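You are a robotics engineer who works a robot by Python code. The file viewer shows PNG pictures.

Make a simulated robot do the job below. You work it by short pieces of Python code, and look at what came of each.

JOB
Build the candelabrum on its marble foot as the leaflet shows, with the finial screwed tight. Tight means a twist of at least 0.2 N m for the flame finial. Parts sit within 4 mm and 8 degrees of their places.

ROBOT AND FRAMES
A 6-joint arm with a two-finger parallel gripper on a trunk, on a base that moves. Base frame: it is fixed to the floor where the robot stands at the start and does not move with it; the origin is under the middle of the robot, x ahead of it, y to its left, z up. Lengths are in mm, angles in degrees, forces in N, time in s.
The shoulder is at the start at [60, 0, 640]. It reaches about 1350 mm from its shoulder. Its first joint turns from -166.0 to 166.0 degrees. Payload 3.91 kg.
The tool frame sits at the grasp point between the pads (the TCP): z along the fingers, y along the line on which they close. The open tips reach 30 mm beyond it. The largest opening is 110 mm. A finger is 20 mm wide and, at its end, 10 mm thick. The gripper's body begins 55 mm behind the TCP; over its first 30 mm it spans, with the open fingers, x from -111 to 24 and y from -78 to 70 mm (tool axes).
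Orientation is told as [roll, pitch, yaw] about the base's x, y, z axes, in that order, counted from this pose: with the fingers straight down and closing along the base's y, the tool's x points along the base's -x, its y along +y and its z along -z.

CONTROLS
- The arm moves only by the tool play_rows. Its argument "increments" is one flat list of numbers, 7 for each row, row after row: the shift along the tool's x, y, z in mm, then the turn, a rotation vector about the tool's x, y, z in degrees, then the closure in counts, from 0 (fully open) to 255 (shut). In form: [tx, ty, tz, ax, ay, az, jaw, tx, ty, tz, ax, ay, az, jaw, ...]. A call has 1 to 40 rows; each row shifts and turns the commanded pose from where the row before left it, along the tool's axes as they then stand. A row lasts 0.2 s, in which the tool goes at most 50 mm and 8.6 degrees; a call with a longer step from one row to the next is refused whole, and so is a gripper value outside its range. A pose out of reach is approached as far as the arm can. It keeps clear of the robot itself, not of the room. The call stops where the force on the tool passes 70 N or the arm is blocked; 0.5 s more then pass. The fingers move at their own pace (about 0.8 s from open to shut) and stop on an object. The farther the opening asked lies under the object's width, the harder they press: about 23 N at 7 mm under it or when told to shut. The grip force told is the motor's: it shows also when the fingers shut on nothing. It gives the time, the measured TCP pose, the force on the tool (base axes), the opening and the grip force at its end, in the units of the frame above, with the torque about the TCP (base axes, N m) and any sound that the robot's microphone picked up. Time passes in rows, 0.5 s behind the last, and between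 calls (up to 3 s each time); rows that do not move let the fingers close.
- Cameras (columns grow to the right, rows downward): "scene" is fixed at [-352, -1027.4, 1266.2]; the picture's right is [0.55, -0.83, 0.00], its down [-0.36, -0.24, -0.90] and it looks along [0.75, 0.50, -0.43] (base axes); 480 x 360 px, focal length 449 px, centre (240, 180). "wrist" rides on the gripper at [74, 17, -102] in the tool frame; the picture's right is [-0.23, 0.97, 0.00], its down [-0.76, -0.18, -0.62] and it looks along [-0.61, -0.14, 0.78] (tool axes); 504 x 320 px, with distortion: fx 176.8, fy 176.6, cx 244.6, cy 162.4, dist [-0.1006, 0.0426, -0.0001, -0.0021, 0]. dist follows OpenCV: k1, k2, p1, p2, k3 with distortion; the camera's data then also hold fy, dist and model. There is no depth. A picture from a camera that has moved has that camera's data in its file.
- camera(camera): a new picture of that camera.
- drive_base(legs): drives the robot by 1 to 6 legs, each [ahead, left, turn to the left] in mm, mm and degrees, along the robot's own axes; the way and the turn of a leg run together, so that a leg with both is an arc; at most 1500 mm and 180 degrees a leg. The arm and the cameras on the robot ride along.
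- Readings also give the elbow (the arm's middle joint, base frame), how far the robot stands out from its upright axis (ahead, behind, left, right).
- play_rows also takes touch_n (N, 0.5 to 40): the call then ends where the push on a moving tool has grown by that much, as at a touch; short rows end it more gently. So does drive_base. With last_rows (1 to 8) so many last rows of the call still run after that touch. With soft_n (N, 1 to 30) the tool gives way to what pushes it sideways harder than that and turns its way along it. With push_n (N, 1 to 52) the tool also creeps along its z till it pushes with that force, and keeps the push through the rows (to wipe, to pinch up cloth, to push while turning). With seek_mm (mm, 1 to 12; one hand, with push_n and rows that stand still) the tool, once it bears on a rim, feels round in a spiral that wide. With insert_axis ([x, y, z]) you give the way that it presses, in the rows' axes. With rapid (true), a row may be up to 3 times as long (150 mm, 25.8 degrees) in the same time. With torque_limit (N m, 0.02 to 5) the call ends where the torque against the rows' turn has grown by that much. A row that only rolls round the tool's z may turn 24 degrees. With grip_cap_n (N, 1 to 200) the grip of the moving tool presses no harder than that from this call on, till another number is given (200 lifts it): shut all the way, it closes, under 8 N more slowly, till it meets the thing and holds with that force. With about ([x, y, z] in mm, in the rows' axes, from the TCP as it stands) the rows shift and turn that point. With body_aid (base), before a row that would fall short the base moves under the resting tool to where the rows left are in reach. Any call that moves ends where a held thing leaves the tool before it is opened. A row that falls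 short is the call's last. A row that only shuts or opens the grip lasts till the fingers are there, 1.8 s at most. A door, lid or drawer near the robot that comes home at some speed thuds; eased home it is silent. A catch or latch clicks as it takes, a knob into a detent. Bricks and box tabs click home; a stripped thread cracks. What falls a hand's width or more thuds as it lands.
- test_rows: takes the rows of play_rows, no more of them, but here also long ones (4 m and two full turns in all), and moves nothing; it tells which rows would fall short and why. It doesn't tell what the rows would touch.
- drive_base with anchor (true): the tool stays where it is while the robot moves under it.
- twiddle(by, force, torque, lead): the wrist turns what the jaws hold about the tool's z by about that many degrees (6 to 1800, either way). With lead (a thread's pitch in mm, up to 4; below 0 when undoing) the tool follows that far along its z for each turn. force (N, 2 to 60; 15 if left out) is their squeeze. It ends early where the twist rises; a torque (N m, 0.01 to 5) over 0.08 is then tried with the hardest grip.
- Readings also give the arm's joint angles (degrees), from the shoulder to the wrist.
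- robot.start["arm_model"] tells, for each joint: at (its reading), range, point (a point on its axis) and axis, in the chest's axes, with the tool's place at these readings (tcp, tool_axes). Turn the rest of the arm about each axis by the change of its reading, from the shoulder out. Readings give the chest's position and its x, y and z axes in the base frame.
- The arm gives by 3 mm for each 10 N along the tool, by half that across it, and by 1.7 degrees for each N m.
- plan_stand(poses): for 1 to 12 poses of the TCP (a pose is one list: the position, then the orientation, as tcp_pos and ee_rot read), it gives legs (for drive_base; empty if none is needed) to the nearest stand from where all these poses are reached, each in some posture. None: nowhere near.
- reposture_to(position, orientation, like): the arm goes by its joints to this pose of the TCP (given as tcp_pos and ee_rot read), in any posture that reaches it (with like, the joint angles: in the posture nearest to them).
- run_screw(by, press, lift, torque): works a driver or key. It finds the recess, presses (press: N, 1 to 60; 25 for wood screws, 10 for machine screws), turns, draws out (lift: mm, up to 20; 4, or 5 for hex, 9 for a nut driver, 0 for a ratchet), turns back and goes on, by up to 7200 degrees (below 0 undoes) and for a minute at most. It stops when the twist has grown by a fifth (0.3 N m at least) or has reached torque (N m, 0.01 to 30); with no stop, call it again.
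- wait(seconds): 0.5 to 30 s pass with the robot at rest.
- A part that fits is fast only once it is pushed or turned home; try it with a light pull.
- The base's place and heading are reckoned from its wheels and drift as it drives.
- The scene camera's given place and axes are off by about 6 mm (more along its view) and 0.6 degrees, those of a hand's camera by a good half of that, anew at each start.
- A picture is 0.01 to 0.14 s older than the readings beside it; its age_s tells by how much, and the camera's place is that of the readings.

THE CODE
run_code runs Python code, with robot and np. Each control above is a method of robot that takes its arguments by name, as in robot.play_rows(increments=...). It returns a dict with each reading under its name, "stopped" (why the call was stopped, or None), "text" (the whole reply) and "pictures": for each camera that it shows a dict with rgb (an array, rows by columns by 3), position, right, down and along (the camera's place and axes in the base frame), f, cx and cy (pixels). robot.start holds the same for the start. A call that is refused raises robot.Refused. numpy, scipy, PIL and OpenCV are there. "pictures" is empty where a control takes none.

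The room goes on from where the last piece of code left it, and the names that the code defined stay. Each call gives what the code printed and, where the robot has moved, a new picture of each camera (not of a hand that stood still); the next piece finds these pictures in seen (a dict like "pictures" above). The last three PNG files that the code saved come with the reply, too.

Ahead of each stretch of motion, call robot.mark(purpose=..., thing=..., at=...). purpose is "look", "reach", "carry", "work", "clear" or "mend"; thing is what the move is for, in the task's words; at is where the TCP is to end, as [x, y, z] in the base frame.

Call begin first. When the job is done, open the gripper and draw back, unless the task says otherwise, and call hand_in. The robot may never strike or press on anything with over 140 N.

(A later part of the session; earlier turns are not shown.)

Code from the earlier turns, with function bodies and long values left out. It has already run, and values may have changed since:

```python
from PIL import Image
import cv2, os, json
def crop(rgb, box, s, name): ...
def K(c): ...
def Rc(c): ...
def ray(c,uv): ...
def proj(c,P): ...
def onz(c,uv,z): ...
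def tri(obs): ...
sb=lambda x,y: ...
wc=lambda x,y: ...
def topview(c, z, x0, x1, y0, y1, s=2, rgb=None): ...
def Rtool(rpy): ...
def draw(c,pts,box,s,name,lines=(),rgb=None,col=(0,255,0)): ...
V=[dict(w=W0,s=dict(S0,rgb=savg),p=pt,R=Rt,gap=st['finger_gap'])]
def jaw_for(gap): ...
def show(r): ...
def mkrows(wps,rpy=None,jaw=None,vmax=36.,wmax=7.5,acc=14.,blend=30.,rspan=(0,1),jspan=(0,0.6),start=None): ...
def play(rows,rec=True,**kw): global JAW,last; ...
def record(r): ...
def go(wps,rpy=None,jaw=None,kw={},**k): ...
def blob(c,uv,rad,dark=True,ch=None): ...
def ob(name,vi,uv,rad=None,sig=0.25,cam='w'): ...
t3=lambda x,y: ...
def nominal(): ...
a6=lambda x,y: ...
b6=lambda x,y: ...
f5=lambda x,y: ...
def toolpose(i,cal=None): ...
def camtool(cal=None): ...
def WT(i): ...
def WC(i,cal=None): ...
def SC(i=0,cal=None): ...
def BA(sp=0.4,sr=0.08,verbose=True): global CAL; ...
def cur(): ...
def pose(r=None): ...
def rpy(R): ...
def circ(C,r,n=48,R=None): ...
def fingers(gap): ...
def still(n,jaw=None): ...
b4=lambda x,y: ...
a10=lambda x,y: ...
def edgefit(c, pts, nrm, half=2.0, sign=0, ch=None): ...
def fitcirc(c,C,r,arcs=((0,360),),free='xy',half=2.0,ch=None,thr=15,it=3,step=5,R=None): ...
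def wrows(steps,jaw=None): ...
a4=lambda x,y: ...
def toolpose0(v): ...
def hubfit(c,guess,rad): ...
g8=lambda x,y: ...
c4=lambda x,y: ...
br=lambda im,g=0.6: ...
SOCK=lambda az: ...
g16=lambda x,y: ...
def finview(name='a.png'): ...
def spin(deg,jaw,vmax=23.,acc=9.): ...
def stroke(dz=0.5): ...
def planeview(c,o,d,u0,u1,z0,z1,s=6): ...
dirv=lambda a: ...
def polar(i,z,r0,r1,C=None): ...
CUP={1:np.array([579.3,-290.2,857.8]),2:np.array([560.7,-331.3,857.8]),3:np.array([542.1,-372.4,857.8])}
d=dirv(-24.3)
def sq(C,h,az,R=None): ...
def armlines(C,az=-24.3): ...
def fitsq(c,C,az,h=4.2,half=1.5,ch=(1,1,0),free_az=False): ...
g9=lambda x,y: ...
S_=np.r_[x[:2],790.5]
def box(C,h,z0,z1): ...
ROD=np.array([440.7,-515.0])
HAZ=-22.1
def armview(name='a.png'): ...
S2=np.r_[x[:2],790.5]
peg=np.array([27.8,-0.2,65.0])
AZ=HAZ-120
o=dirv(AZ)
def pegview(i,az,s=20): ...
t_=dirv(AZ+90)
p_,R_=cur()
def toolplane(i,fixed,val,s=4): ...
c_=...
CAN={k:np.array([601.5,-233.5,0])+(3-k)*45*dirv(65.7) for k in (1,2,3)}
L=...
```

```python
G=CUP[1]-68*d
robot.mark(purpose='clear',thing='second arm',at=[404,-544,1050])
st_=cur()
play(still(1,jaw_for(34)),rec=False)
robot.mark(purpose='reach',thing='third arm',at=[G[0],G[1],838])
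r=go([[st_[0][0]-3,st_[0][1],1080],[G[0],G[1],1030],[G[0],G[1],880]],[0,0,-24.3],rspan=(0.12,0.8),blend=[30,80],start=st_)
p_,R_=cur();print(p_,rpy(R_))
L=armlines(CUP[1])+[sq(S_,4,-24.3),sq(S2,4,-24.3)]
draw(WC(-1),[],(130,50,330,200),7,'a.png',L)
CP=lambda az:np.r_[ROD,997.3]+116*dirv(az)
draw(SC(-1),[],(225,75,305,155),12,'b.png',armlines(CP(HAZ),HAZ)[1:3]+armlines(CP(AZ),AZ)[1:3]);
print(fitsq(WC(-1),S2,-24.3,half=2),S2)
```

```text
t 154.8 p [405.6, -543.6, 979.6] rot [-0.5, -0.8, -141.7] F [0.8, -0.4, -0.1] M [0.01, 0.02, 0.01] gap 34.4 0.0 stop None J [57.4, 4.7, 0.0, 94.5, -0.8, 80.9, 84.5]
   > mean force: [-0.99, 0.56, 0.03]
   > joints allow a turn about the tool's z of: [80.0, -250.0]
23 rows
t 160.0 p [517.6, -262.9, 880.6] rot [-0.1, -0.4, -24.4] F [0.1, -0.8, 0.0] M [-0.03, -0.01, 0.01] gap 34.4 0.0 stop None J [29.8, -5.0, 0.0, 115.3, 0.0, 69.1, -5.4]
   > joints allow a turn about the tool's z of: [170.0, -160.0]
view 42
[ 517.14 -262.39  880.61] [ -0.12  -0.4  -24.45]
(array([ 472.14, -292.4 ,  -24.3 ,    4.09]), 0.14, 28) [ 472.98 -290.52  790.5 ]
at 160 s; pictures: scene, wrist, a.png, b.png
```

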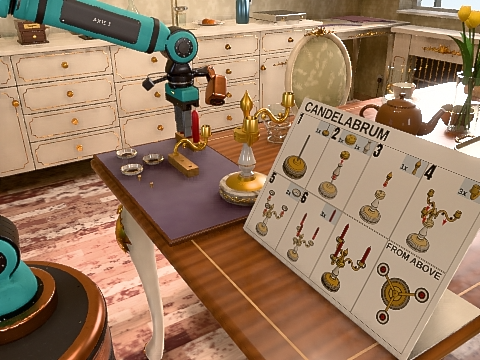

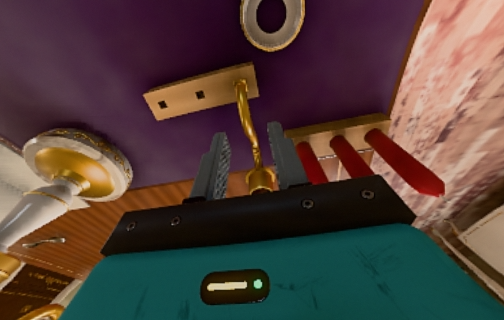

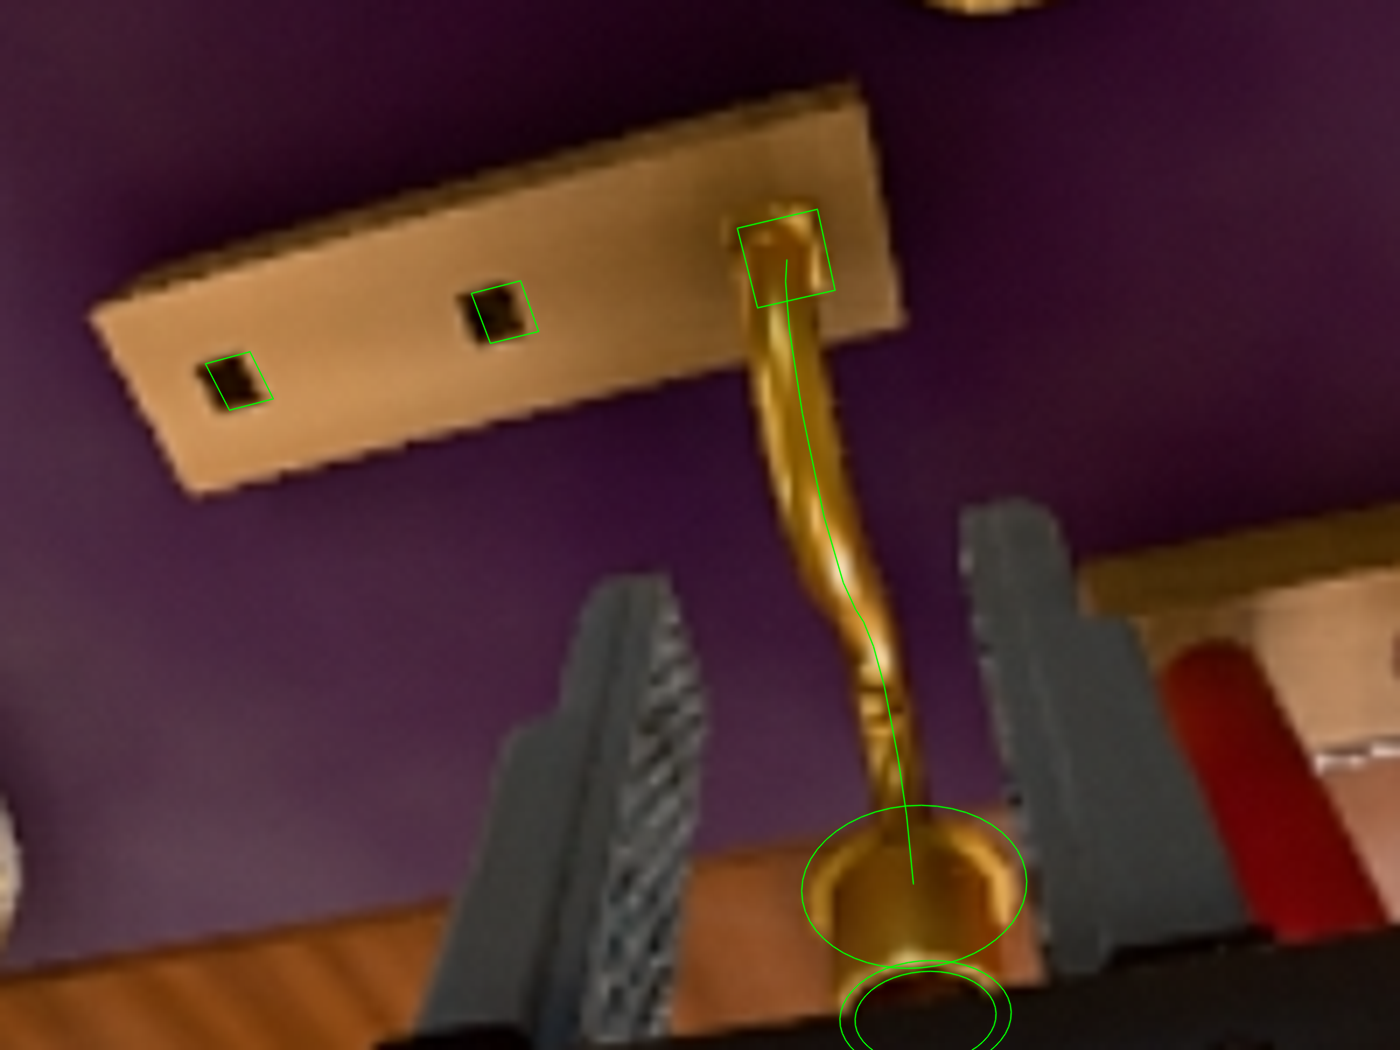

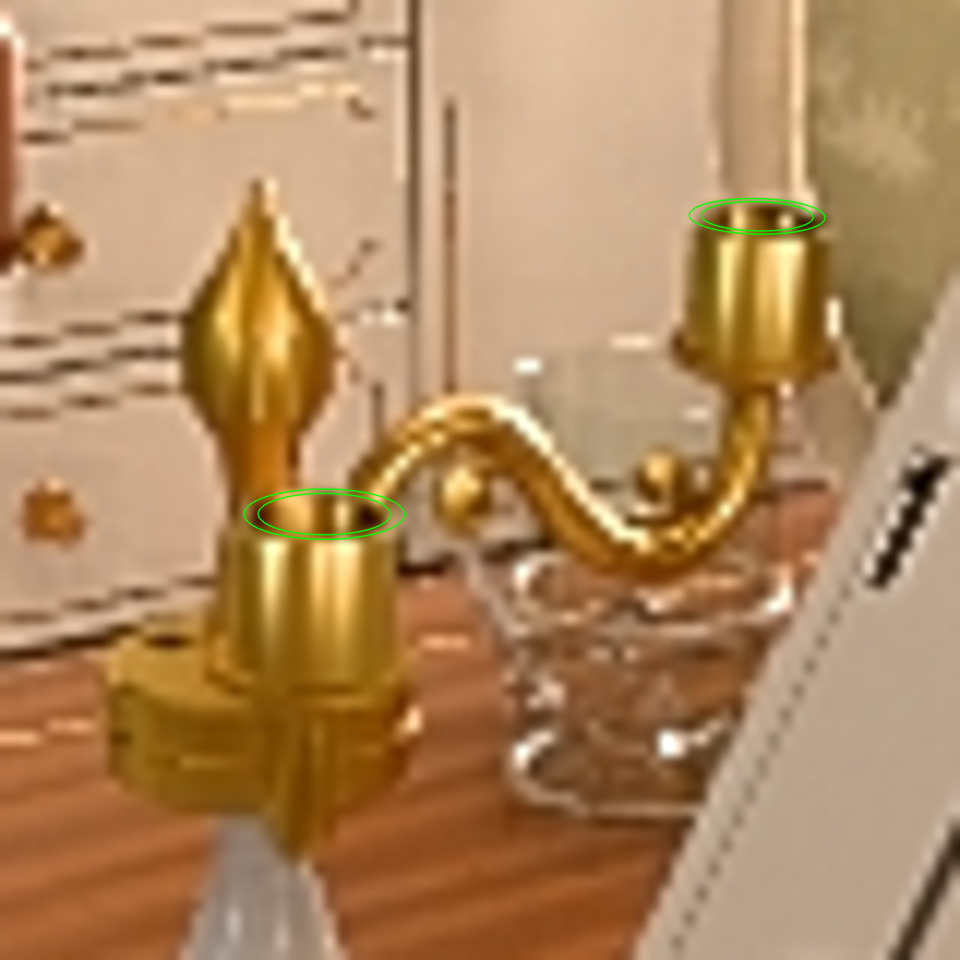

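```python
rows=mkrows([[G[0]-.6,G[1]-.9,838.3]],[-.05,-.1,-24.3],vmax=16,acc=8)+still(1)+still(1,255)
r=play(rows)
pg,Rg_=cur();print(pg,rpy(Rg_))
robot.mark(purpose='carry',thing='third arm into the hub',at=[434,-468,979])
r=play(wrows([[0,0,x] for x in (2,4,6,8,10,12,10,5)]))
p_,R_=cur();print(p_,rpy(R_))
S1=S_+90*dirv(65.7)
x,s,k=fitsq(WC(-1),S1,-24.3,half=2);print(x,s,k,S1); S1=np.r_[x[:2],790.5]
print('socket top in tool (as at grasp)',R_.T@(S1+[0,0,57]-p_), Rg_.T@(S1-pg))
L=box([27.2,0],3.8,47.5,64)+box([27.2,0],6,45,47.5)
Image.fromarray(np.hstack([draw(WT(i),[],(225,75,260,115),24,None,L,rgb=br(V[i]['w']['rgb'],.7)) for i in (30,-1)])).save('a.png')
```

```text
t 161.8 p [517.3, -263.0, 838.5] rot [0.0, -0.3, -24.5] F [0.8, -0.1, 0.5] M [0.06, 0.03, 0.0] gap 9.8 23.1 stop None J [29.9, -3.6, 0.0, 118.6, 0.0, 64.7, -5.5]
   > mean force: [0.03, 0.02, 0.02]
   > joints allow a turn about the tool's z of: [170.0, -160.0]
view 43
[ 516.4  -262.5   837.92] [  0.02  -0.29 -24.48]
t 163.8 p [517.9, -261.7, 894.6] rot [0.0, -0.2, -24.5] F [0.0, 0.5, -2.4] M [-0.01, 0.04, -0.03] gap 9.7 23.5 stop None J [29.8, -5.2, 0.0, 114.0, 0.0, 71.0, -5.4]
   > joints allow a turn about the tool's z of: [170.0, -160.0]
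view 44
[ 517.74 -261.45  894.52] [ -0.05  -0.12 -24.48]
[ 491.1  -249.49  -24.3     3.99] 0.25 28 [ 491.17 -250.18  790.5 ]
socket top in tool (as at grasp) [29.3  -0.12 46.96] [28.65  1.35 47.27]
at 164 s; pictures: scene, wrist, a.png
```

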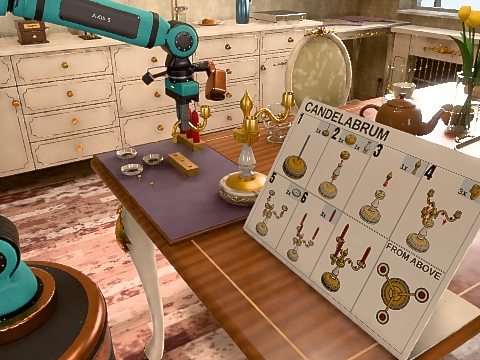

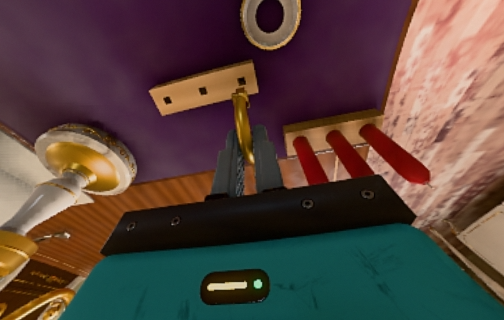

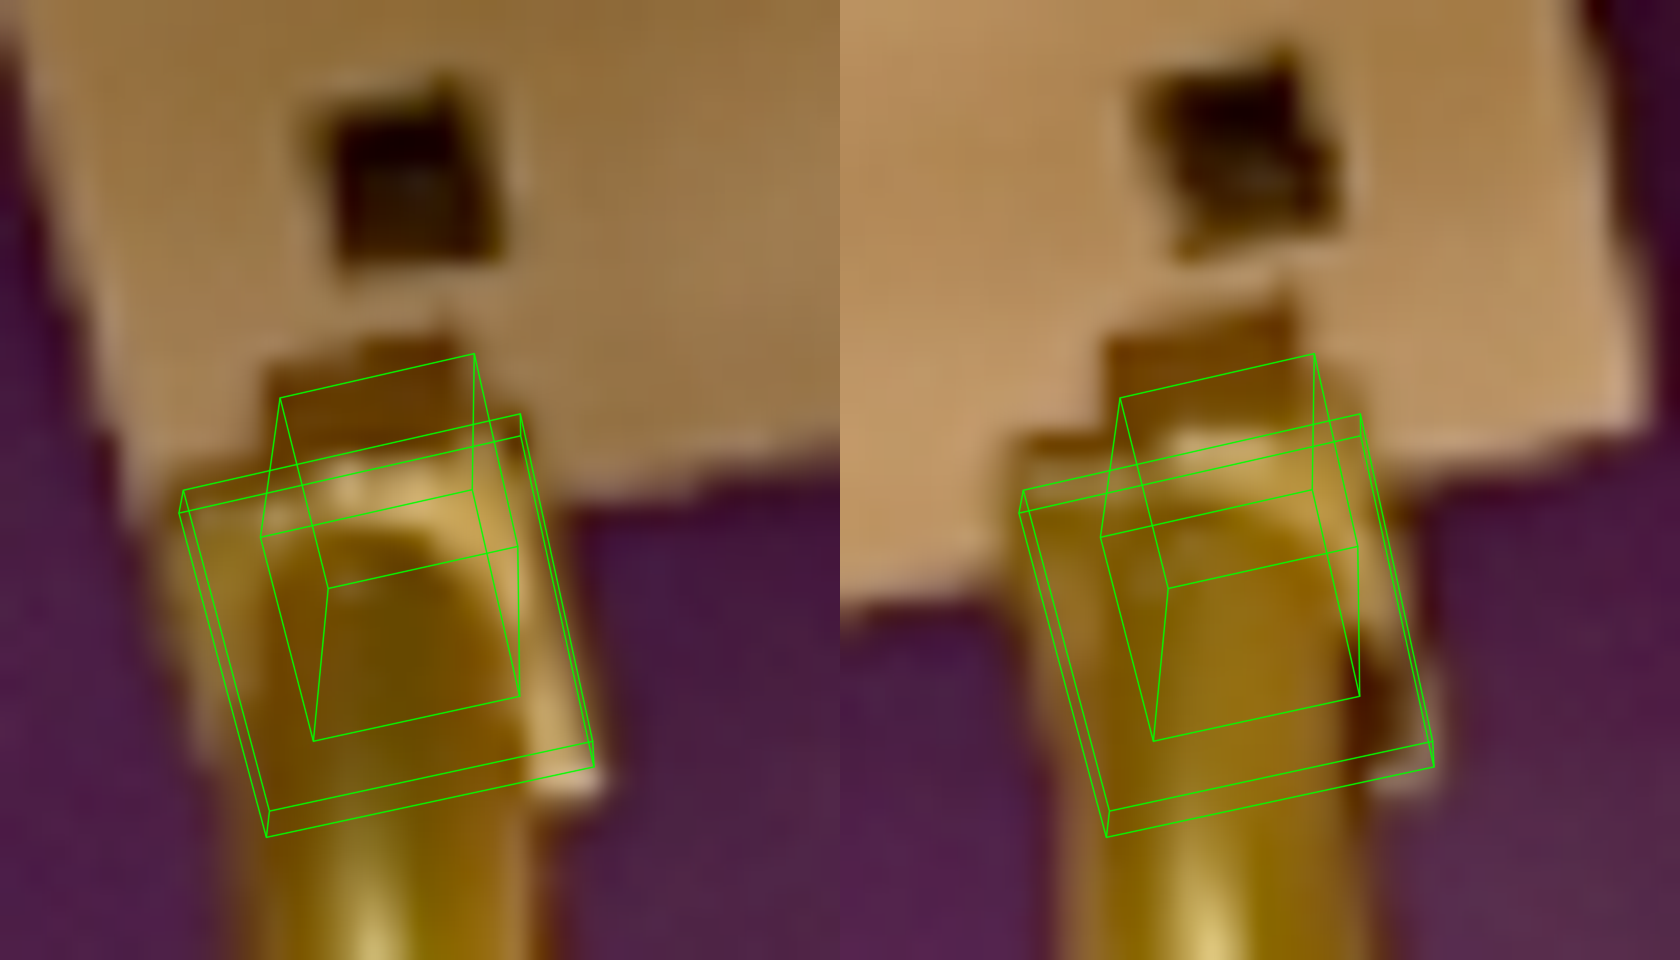

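```python
peg0=peg.copy()
ref35=pegview(35,HAZ,13); ref40=pegview(40,HAZ-120,13); ref41=pegview(41,HAZ-120,13)
peg=np.array([28.75,-0.2,65.0])
AZ=HAZ+120; o=dirv(AZ); t_=dirv(AZ+90)
Rg=Rtool([0,-0.8,AZ]); tgt=SOCK(AZ)+[0,0,3]-Rg@peg; print(tgt)
r=go([[512,-272,1005],[440,-400,1018],tgt+18*o+[0,0,11],tgt+[0,0,5],tgt],Rg,blend=[45,50,12,4],rspan=(0.2,0.85),vmax=32,acc=8)
p_,R_=cur();print(p_,rpy(R_),p_+R_@peg,SOCK(AZ))
armview()
Image.fromarray(np.vstack([np.hstack([ref35,ref40]),np.hstack([ref41,pegview(-1,AZ,13)])])).save('c.png')
```

```text
35 bulb [2.26 2.71] (1.89, 12) sock [-0.77  0.47] 4.16113644389707 (0.28, 28)
40 bulb [-1.29  0.63] (1.05, 14) sock [-1.04  0.98] 4.10223637289935 (0.28, 27)
41 bulb [-0.45 -0.3 ] (0.92, 14) sock [-0.9   0.21] 4.193532567615629 (0.43, 28)
[ 434.05 -468.53  999.9 ]
24 rows
t 169.1 p [435.7, -471.3, 999.1] rot [0.1, -0.9, 97.9] F [-0.5, -0.1, -0.9] M [-0.04, -0.01, 0.02] gap 9.7 22.7 stop None J [51.7, 0.7, 0.0, 96.8, 0.5, 83.3, -149.6]
   > joints allow a turn about the tool's z of: [320.0, -20.0]
view 45
[ 434.77 -471.54  998.66] [ 0.04 -0.97 97.9 ] [ 438.72 -498.9   933.18] [ 438.07 -496.08  931.5 ]
-1 bulb [2.61 0.22] (0.56, 14) sock [1.12 2.11] 4.712279441166095 (0.65, 18)
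at 169 s; pictures: scene, wrist, a.png, b.png, c.png
```

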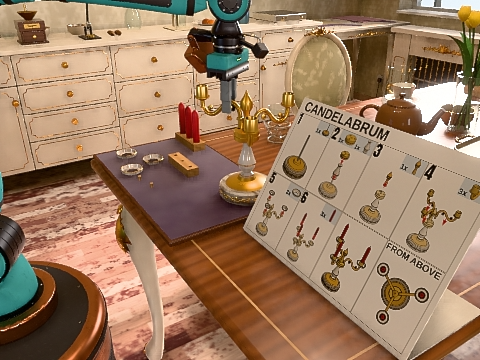

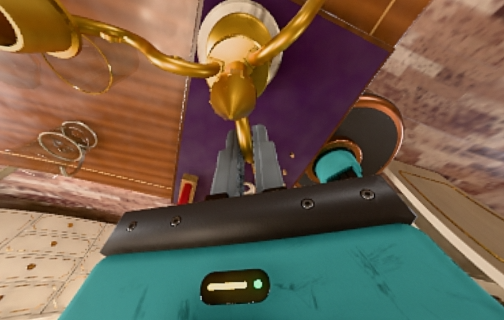

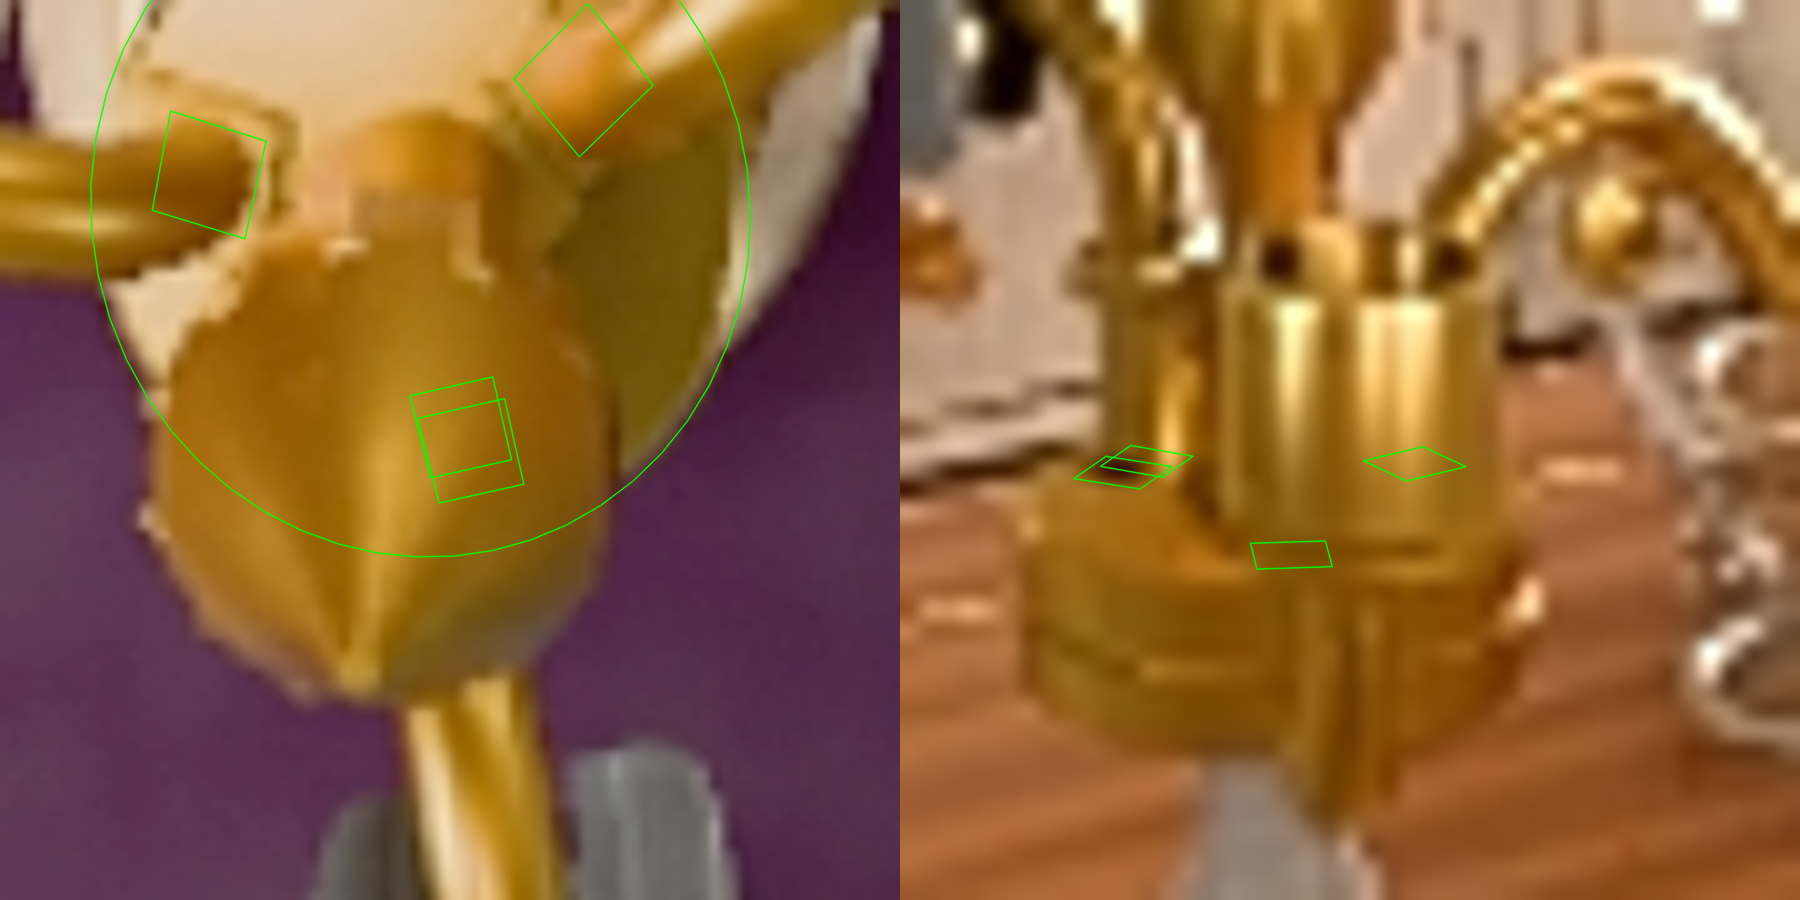

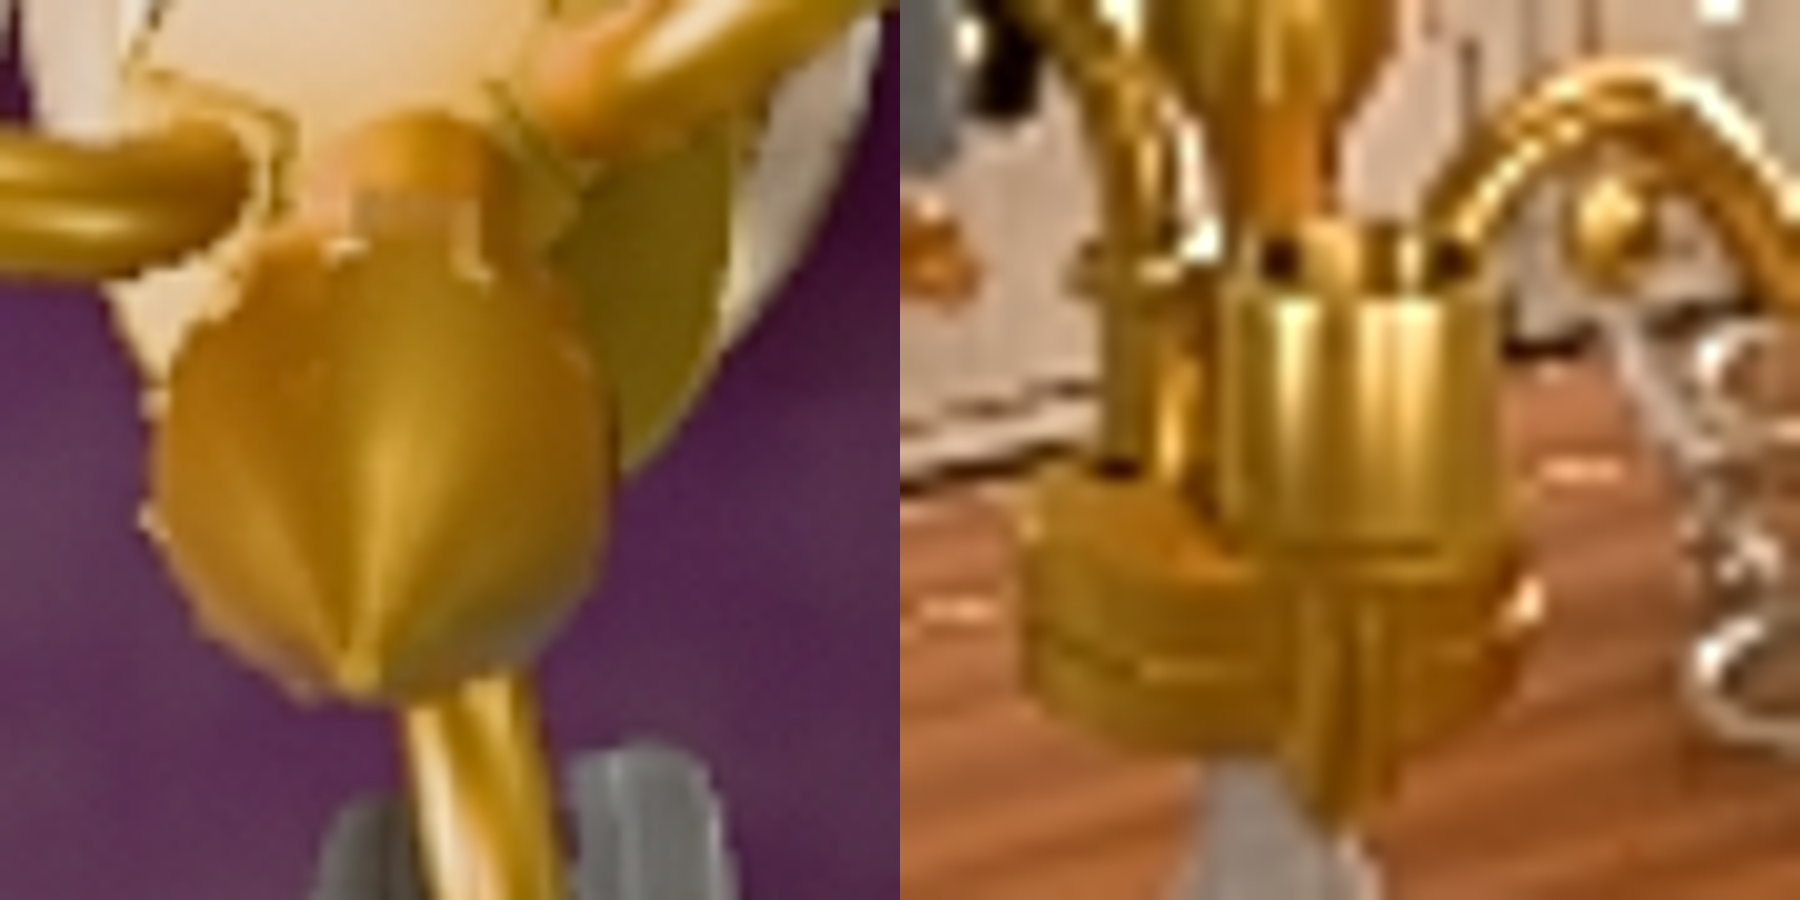

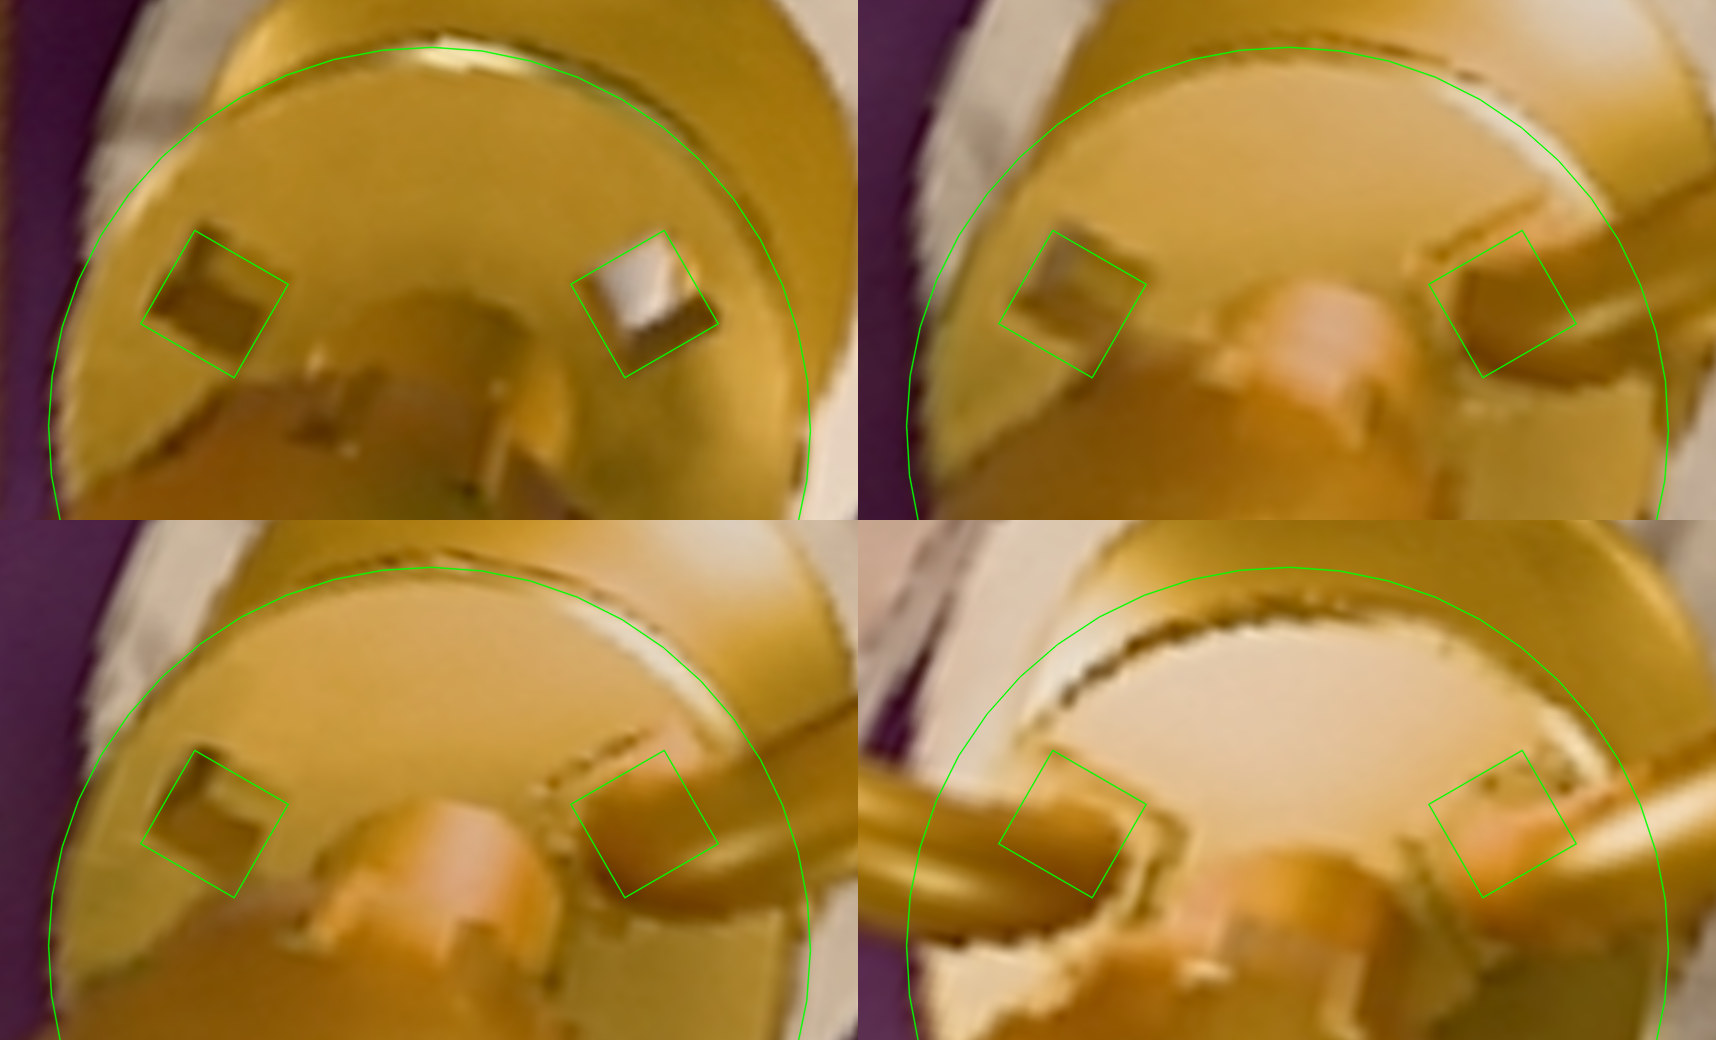

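```python
c_=3.0*o
r=play(wrows([c_*.5,c_*.5]))
p_,R_=cur();print(p_,rpy(R_),p_+R_@peg,SOCK(AZ))
Image.fromarray(np.vstack([np.hstack([ref35,ref40]),np.hstack([ref41,pegview(-1,AZ,13)])])).save('c.png')
def rimfit(i,az,pg):
    p_,R_=toolpose(i); q=p_+R_@pg; o=dirv(az);t=dirv(az+90); cen=np.r_[q[:2],0]-19.1*o
    c=WC(i)
    b=fitcirc(c,cen+[0,0,997],13.6,((az-110,az-5),(az+50,az+75)),'xyr',half=3,ch=(-1,-1,2))
    g=fitcirc(c,cen+[0,0,800],50,((az+150,az+235),),'xy',half=2.5,ch=(0,0,1))
    f=lambda b:np.round([(b[0][:3]-cen)@o,(b[0][:3]-cen)@t,b[0][3]],2)
    print(i,'bulb',f(b),b[1:],'gilt',f(g),g[1:])
for i,az,pg in ((32,HAZ,peg0),(33,HAZ,peg0),(39,HAZ-120,peg0),(40,HAZ-120,peg0),(41,HAZ-120,peg0),(45,AZ,peg),(46,AZ,peg)): rimfit(i,az,pg)
```

```text
t 169.8 p [436.3, -467.9, 999.1] rot [0.0, -0.9, 97.9] F [-0.1, -0.1, -0.9] M [-0.08, -0.02, -0.06] gap 9.7 23.2 stop None J [51.5, 0.5, 0.0, 96.9, 0.5, 83.2, -149.4]
   > joints allow a turn about the tool's z of: [320.0, -20.0]
view 46
[ 435.58 -468.32  998.98] [-0.01 -0.99 97.87] [ 439.56 -495.66  933.49] [ 438.07 -496.08  931.5 ]
-1 bulb [-0.26  0.36] (1.15, 14) sock [0.34 0.89] 3.9365112657067862 (0.9, 21)
32 bulb [-0.51  0.02 13.37] (0.42, 13) gilt [-0.15 -0.29 50.  ] (0.31, 14)
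33 bulb [-0.34 -0.06 13.21] (0.99, 16) gilt [ 0.86 -0.46 50.  ] (0.29, 15)
39 bulb [-1.   -1.5  13.72] (0.3, 26) gilt [-0.36 -1.87 50.  ] (0.24, 16)
40 bulb [-1.05  0.82 13.36] (0.3, 24) gilt [-0.39  0.98 50.  ] (0.2, 16)
41 bulb [-1.53  1.83 15.25] (0.68, 24) gilt [-0.29  0.   50.  ] (0.15, 16)
45 bulb [ 2.19  0.39 13.44] (0.42, 24) gilt [ 3.21  0.17 50.  ] (0.15, 17)
46 bulb [-0.08  0.85 13.59] (0.76, 24) gilt [ 1.02  0.6  50.  ] (0.14, 17)
at 170 s; pictures: scene, wrist, c.png
```

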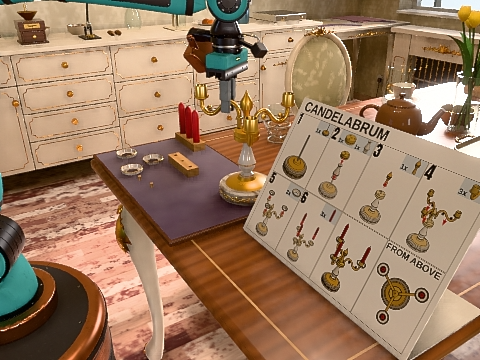

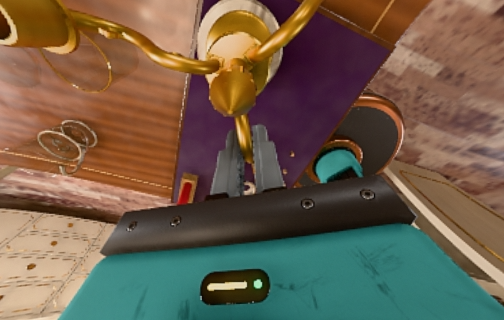

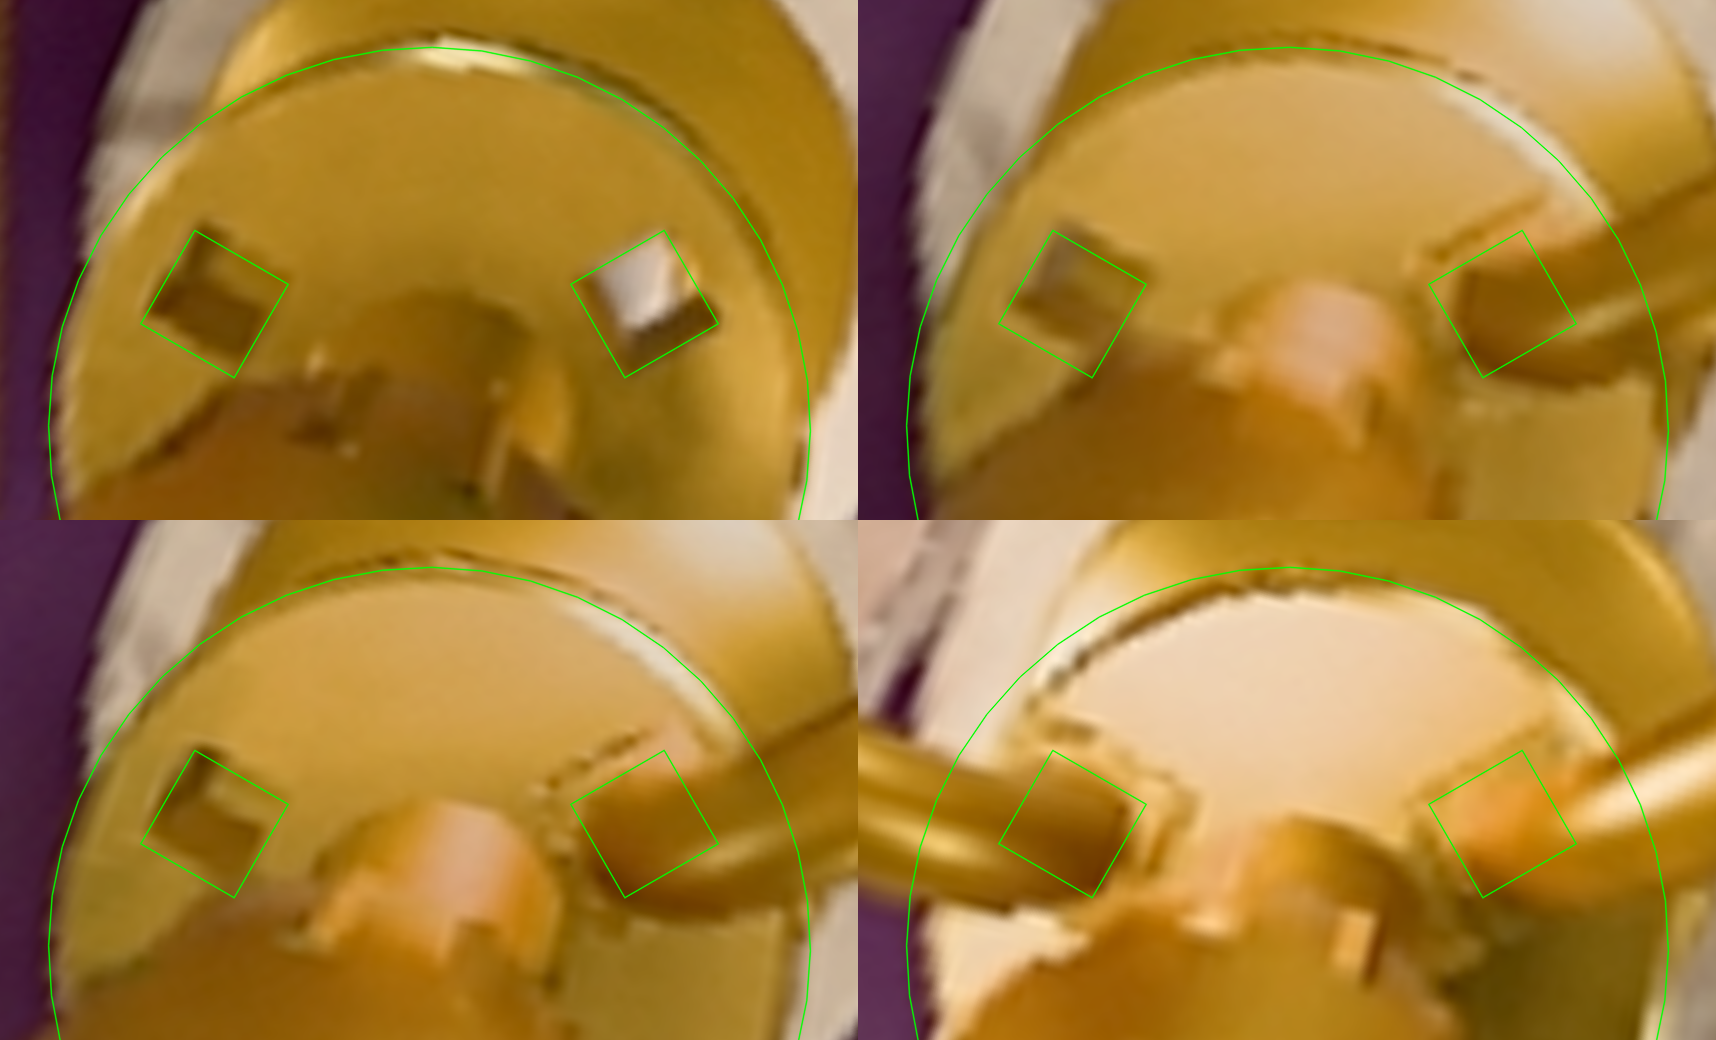

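```python
c_=.9*o+.4*t_
r=play(wrows([c_+[0,0,-.4],[0,0,-.5]]+[[0,0,-.6]]*5+[[0,0,-1.6]]*10+[[0,0,-.8]]*6),touch_n=6)
p_,R_=cur();print(p_,rpy(R_),p_+R_@peg,SOCK(AZ))
Image.fromarray(np.hstack([ref41,pegview(-1,AZ,13)])).save('a.png'); rimfit(-1,AZ,peg)
```

```text
t 174.7 p [433.9, -466.6, 978.8] rot [0.1, -1.0, 97.7] F [-1.2, 1.9, 4.6] M [0.01, 0.0, -0.05] gap 9.7 23.4 stop None J [51.4, 0.5, 0.0, 99.2, 0.5, 81.0, -149.3]
   > joints allow a turn about the tool's z of: [320.0, -20.0]
view 47
[ 433.44 -467.11  978.14] [ 0.07 -1.02 97.67] [ 437.24 -494.44  912.64] [ 438.07 -496.08  931.5 ]
-1 bulb [0.   0.25] (1.15, 14) sock [0.1  0.73] 5.094752623089983 (1.05, 23)
-1 bulb [-1.27  0.28 13.62] (0.91, 25) gilt [-1.26  0.24 50.  ] (0.2, 17)
at 175 s; pictures: scene, wrist, a.png
```

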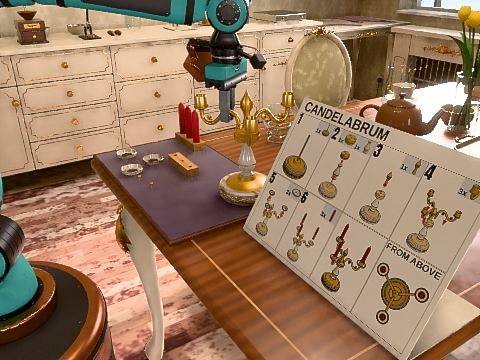

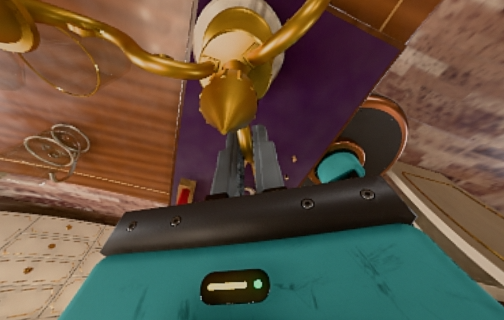

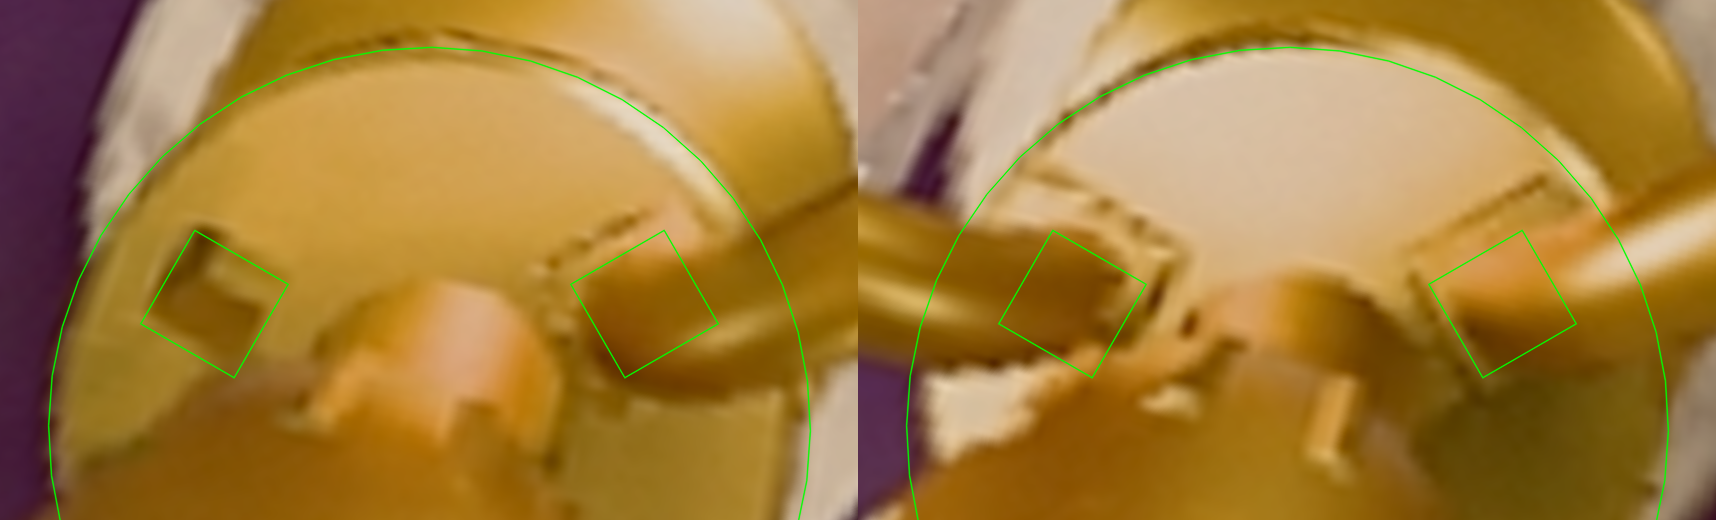

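```python
def multicirc(views,C,r,ch,arcs=((0,360),),half=2):
    o=[];rs=[]
    for i in views:
        x,s,k=fitcirc(WC(i),C,r,arcs,'xyr',ch=ch,half=half); o.append((WC(i),proj(WC(i),x[:3]))); rs.append(x)
    P,e=tri(o); rr=[x[3]*(c['position'][2]-P[2])/(c['position'][2]-C[2]) for x,(c,_) in zip(rs,o)]
    return P,e,np.array(rr)
print('C rim',multicirc([0,1,2,5,19,22,27],[460.3,-191.8,780],29.5,(-1,-1,0)))
print('C hole',multicirc([0,1,2,5,15,19,22,27],[460.3,-191.8,772],13.7,(1,1,0)))
print('A rim',multicirc([1,2,19,22,23,24,27],[380,-192.8,780],29.5,(-1,-1,0)))
print('A hole',multicirc([1,2,19,22,23,24,27],[380,-192.8,772],13.7,(1,1,0)))
print('B rim',multicirc([1,11,12,19,22,27],[449.8,-99.2,780],29.5,(-1,-1,0)))
print('B hole',multicirc([1,11,12,19,22,27],[449.8,-99.2,772],13.7,(1,1,0)))
L=[circ([449.8,-99.2,780],29.5),circ([449.8,-99.2,772],13.7),circ([449.8,-99.2,772],22)]
a=draw(WC(12),[],(105,70,195,155),10,None,L); b=draw(SC(-1),[],(110,140,170,185),18.9,None,L)
Image.fromarray(np.hstack([a[:850],b[:850]])).save('a.png')
```

```text
C rim (array([ 461.04, -191.78,  780.67]), array([0.55, 0.14, 0.24, 0.41, 0.65, 0.96, 0.29]), array([29.3 , 29.54, 29.36, 29.19, 29.18, 29.21, 28.71]))
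C hole (array([ 461.1 , -191.57,  772.69]), array([0.19, 0.14, 0.38, 0.46, 0.32, 1.01, 0.74, 0.26]), array([13.98, 13.84, 13.97, 14.08, 14.07, 13.48, 13.47, 13.95]))
A rim (array([ 380.71, -193.1 ,  779.82]), array([0.26, 0.38, 1.71, 1.34, 1.68, 0.56, 0.42]), array([29.12, 29.24, 29.92, 30.45, 29.66, 29.11, 29.64]))
A hole (array([ 380.53, -192.58,  773.33]), array([0.56, 0.15, 1.33, 0.96, 2.09, 0.5 , 0.7 ]), array([13.91, 14.13, 13.24, 13.43, 14.12, 13.82, 13.49]))
B rim (array([450.92, -99.23, 780.7 ]), array([0.2 , 0.17, 0.14, 1.05, 0.66, 0.83]), array([28.84, 29.25, 29.44, 28.82, 29.36, 29.08]))
B hole (array([451.01, -99.11, 773.24]), array([0.71, 0.14, 0.29, 1.22, 1.1 , 0.42]), array([13.94, 14.09, 14.13, 12.89, 13.27, 13.62]))
at 175 s; pictures: none, as the robot has not moved
```

```python
PAN={'C':np.array([461.05,-191.7]),'A':np.array([380.6,-192.8]),'B':np.array([450.95,-99.2])}
robot.mark(purpose='clear',thing='third arm',at=[434,-467,1045])
st_=cur()
play(still(1,jaw_for(34)),rec=False)
G=PAN['C']
robot.mark(purpose='reach',thing='first drip pan',at=[G[0],G[1],802.5])
r=go([[st_[0][0],st_[0][1]+3,1068],[G[0],G[1],1020],[G[0],G[1],832]],[0,0,-35],jaw=jaw_for(72),jspan=(.3,1),rspan=(0.1,0.78),blend=[28,90],start=st_,wmax=8.2)
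p_,R_=cur();print(p_,rpy(R_))
def pancheck(G):
    a_=fitcirc(WC(-1),[G[0],G[1],780.7],29.3,free='xyr',ch=(-1,-1,0),half=3);b_=fitcirc(WC(-1),[G[0],G[1],773],14,free='xyr',ch=(1,1,0),half=3)
    print(a_,b_); C=(a_[0][:2]+b_[0][:2])/2
    L=[circ([C[0],C[1],780.7],29.3),circ([C[0],C[1],773],14)]
    u,v=proj(SC(),[C[0],C[1],790]).round().astype(int)
    a=draw(WC(-1),[],(180,65,320,185),7,None,L); b=draw(SC(-1),[],(u-30,v-30,u+30,v+30),14,None,L)
    Image.fromarray(np.hstack([a,b])).save('a.png'); return C
C=pancheck(G)
draw(SC(-1),[],(185,75,305,155),12,'b.png',sum([armlines(CP(HAZ+k),HAZ+k)[1:3] for k in (0,120,240)],[]));
```

```text
t 176.3 p [433.8, -466.6, 979.2] rot [0.1, -1.0, 97.7] F [-0.8, -0.2, -0.2] M [-0.02, 0.01, 0.01] gap 34.4 0.1 stop None J [51.4, 0.5, 0.0, 99.2, 0.5, 81.0, -149.2]
   > mean force: [-0.25, 0.13, -0.43]
   > joints allow a turn about the tool's z of: [320.0, -20.0]
24 rows
t 182.3 p [460.7, -189.1, 827.8] rot [0.0, -0.1, -34.5] F [0.3, 0.1, -0.5] M [-0.02, 0.0, 0.0] gap 72.6 0.2 stop None J [25.5, -11.3, 0.0, 127.0, 0.0, 64.1, 9.1]
   > joints allow a turn about the tool's z of: [160.0, -180.0]
view 48
[ 461.09 -189.98  827.75] [ -0.01  -0.09 -34.55]
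numpy/_core/_methods.py:222: RuntimeWarning: Degrees of freedom <= 0 for slice
  ret = _var(a, axis=axis, dtype=dtype, out=out, ddof=ddof,
numpy/_core/_methods.py:180: RuntimeWarning: invalid value encountered in divide
  arrmean = um.true_divide(arrmean, div, out=arrmean,
numpy/_core/_methods.py:214: RuntimeWarning: invalid value encountered in scalar divide
  ret = ret.dtype.type(ret / rcount)
(array([ 461.05, -191.7 ,  780.7 ,   29.3 ]), nan, 0) (array([ 461.05, -191.7 ,  773.  ,   14.  ]), nan, 0)
at 182 s; pictures: scene, wrist, a.png, b.png
```

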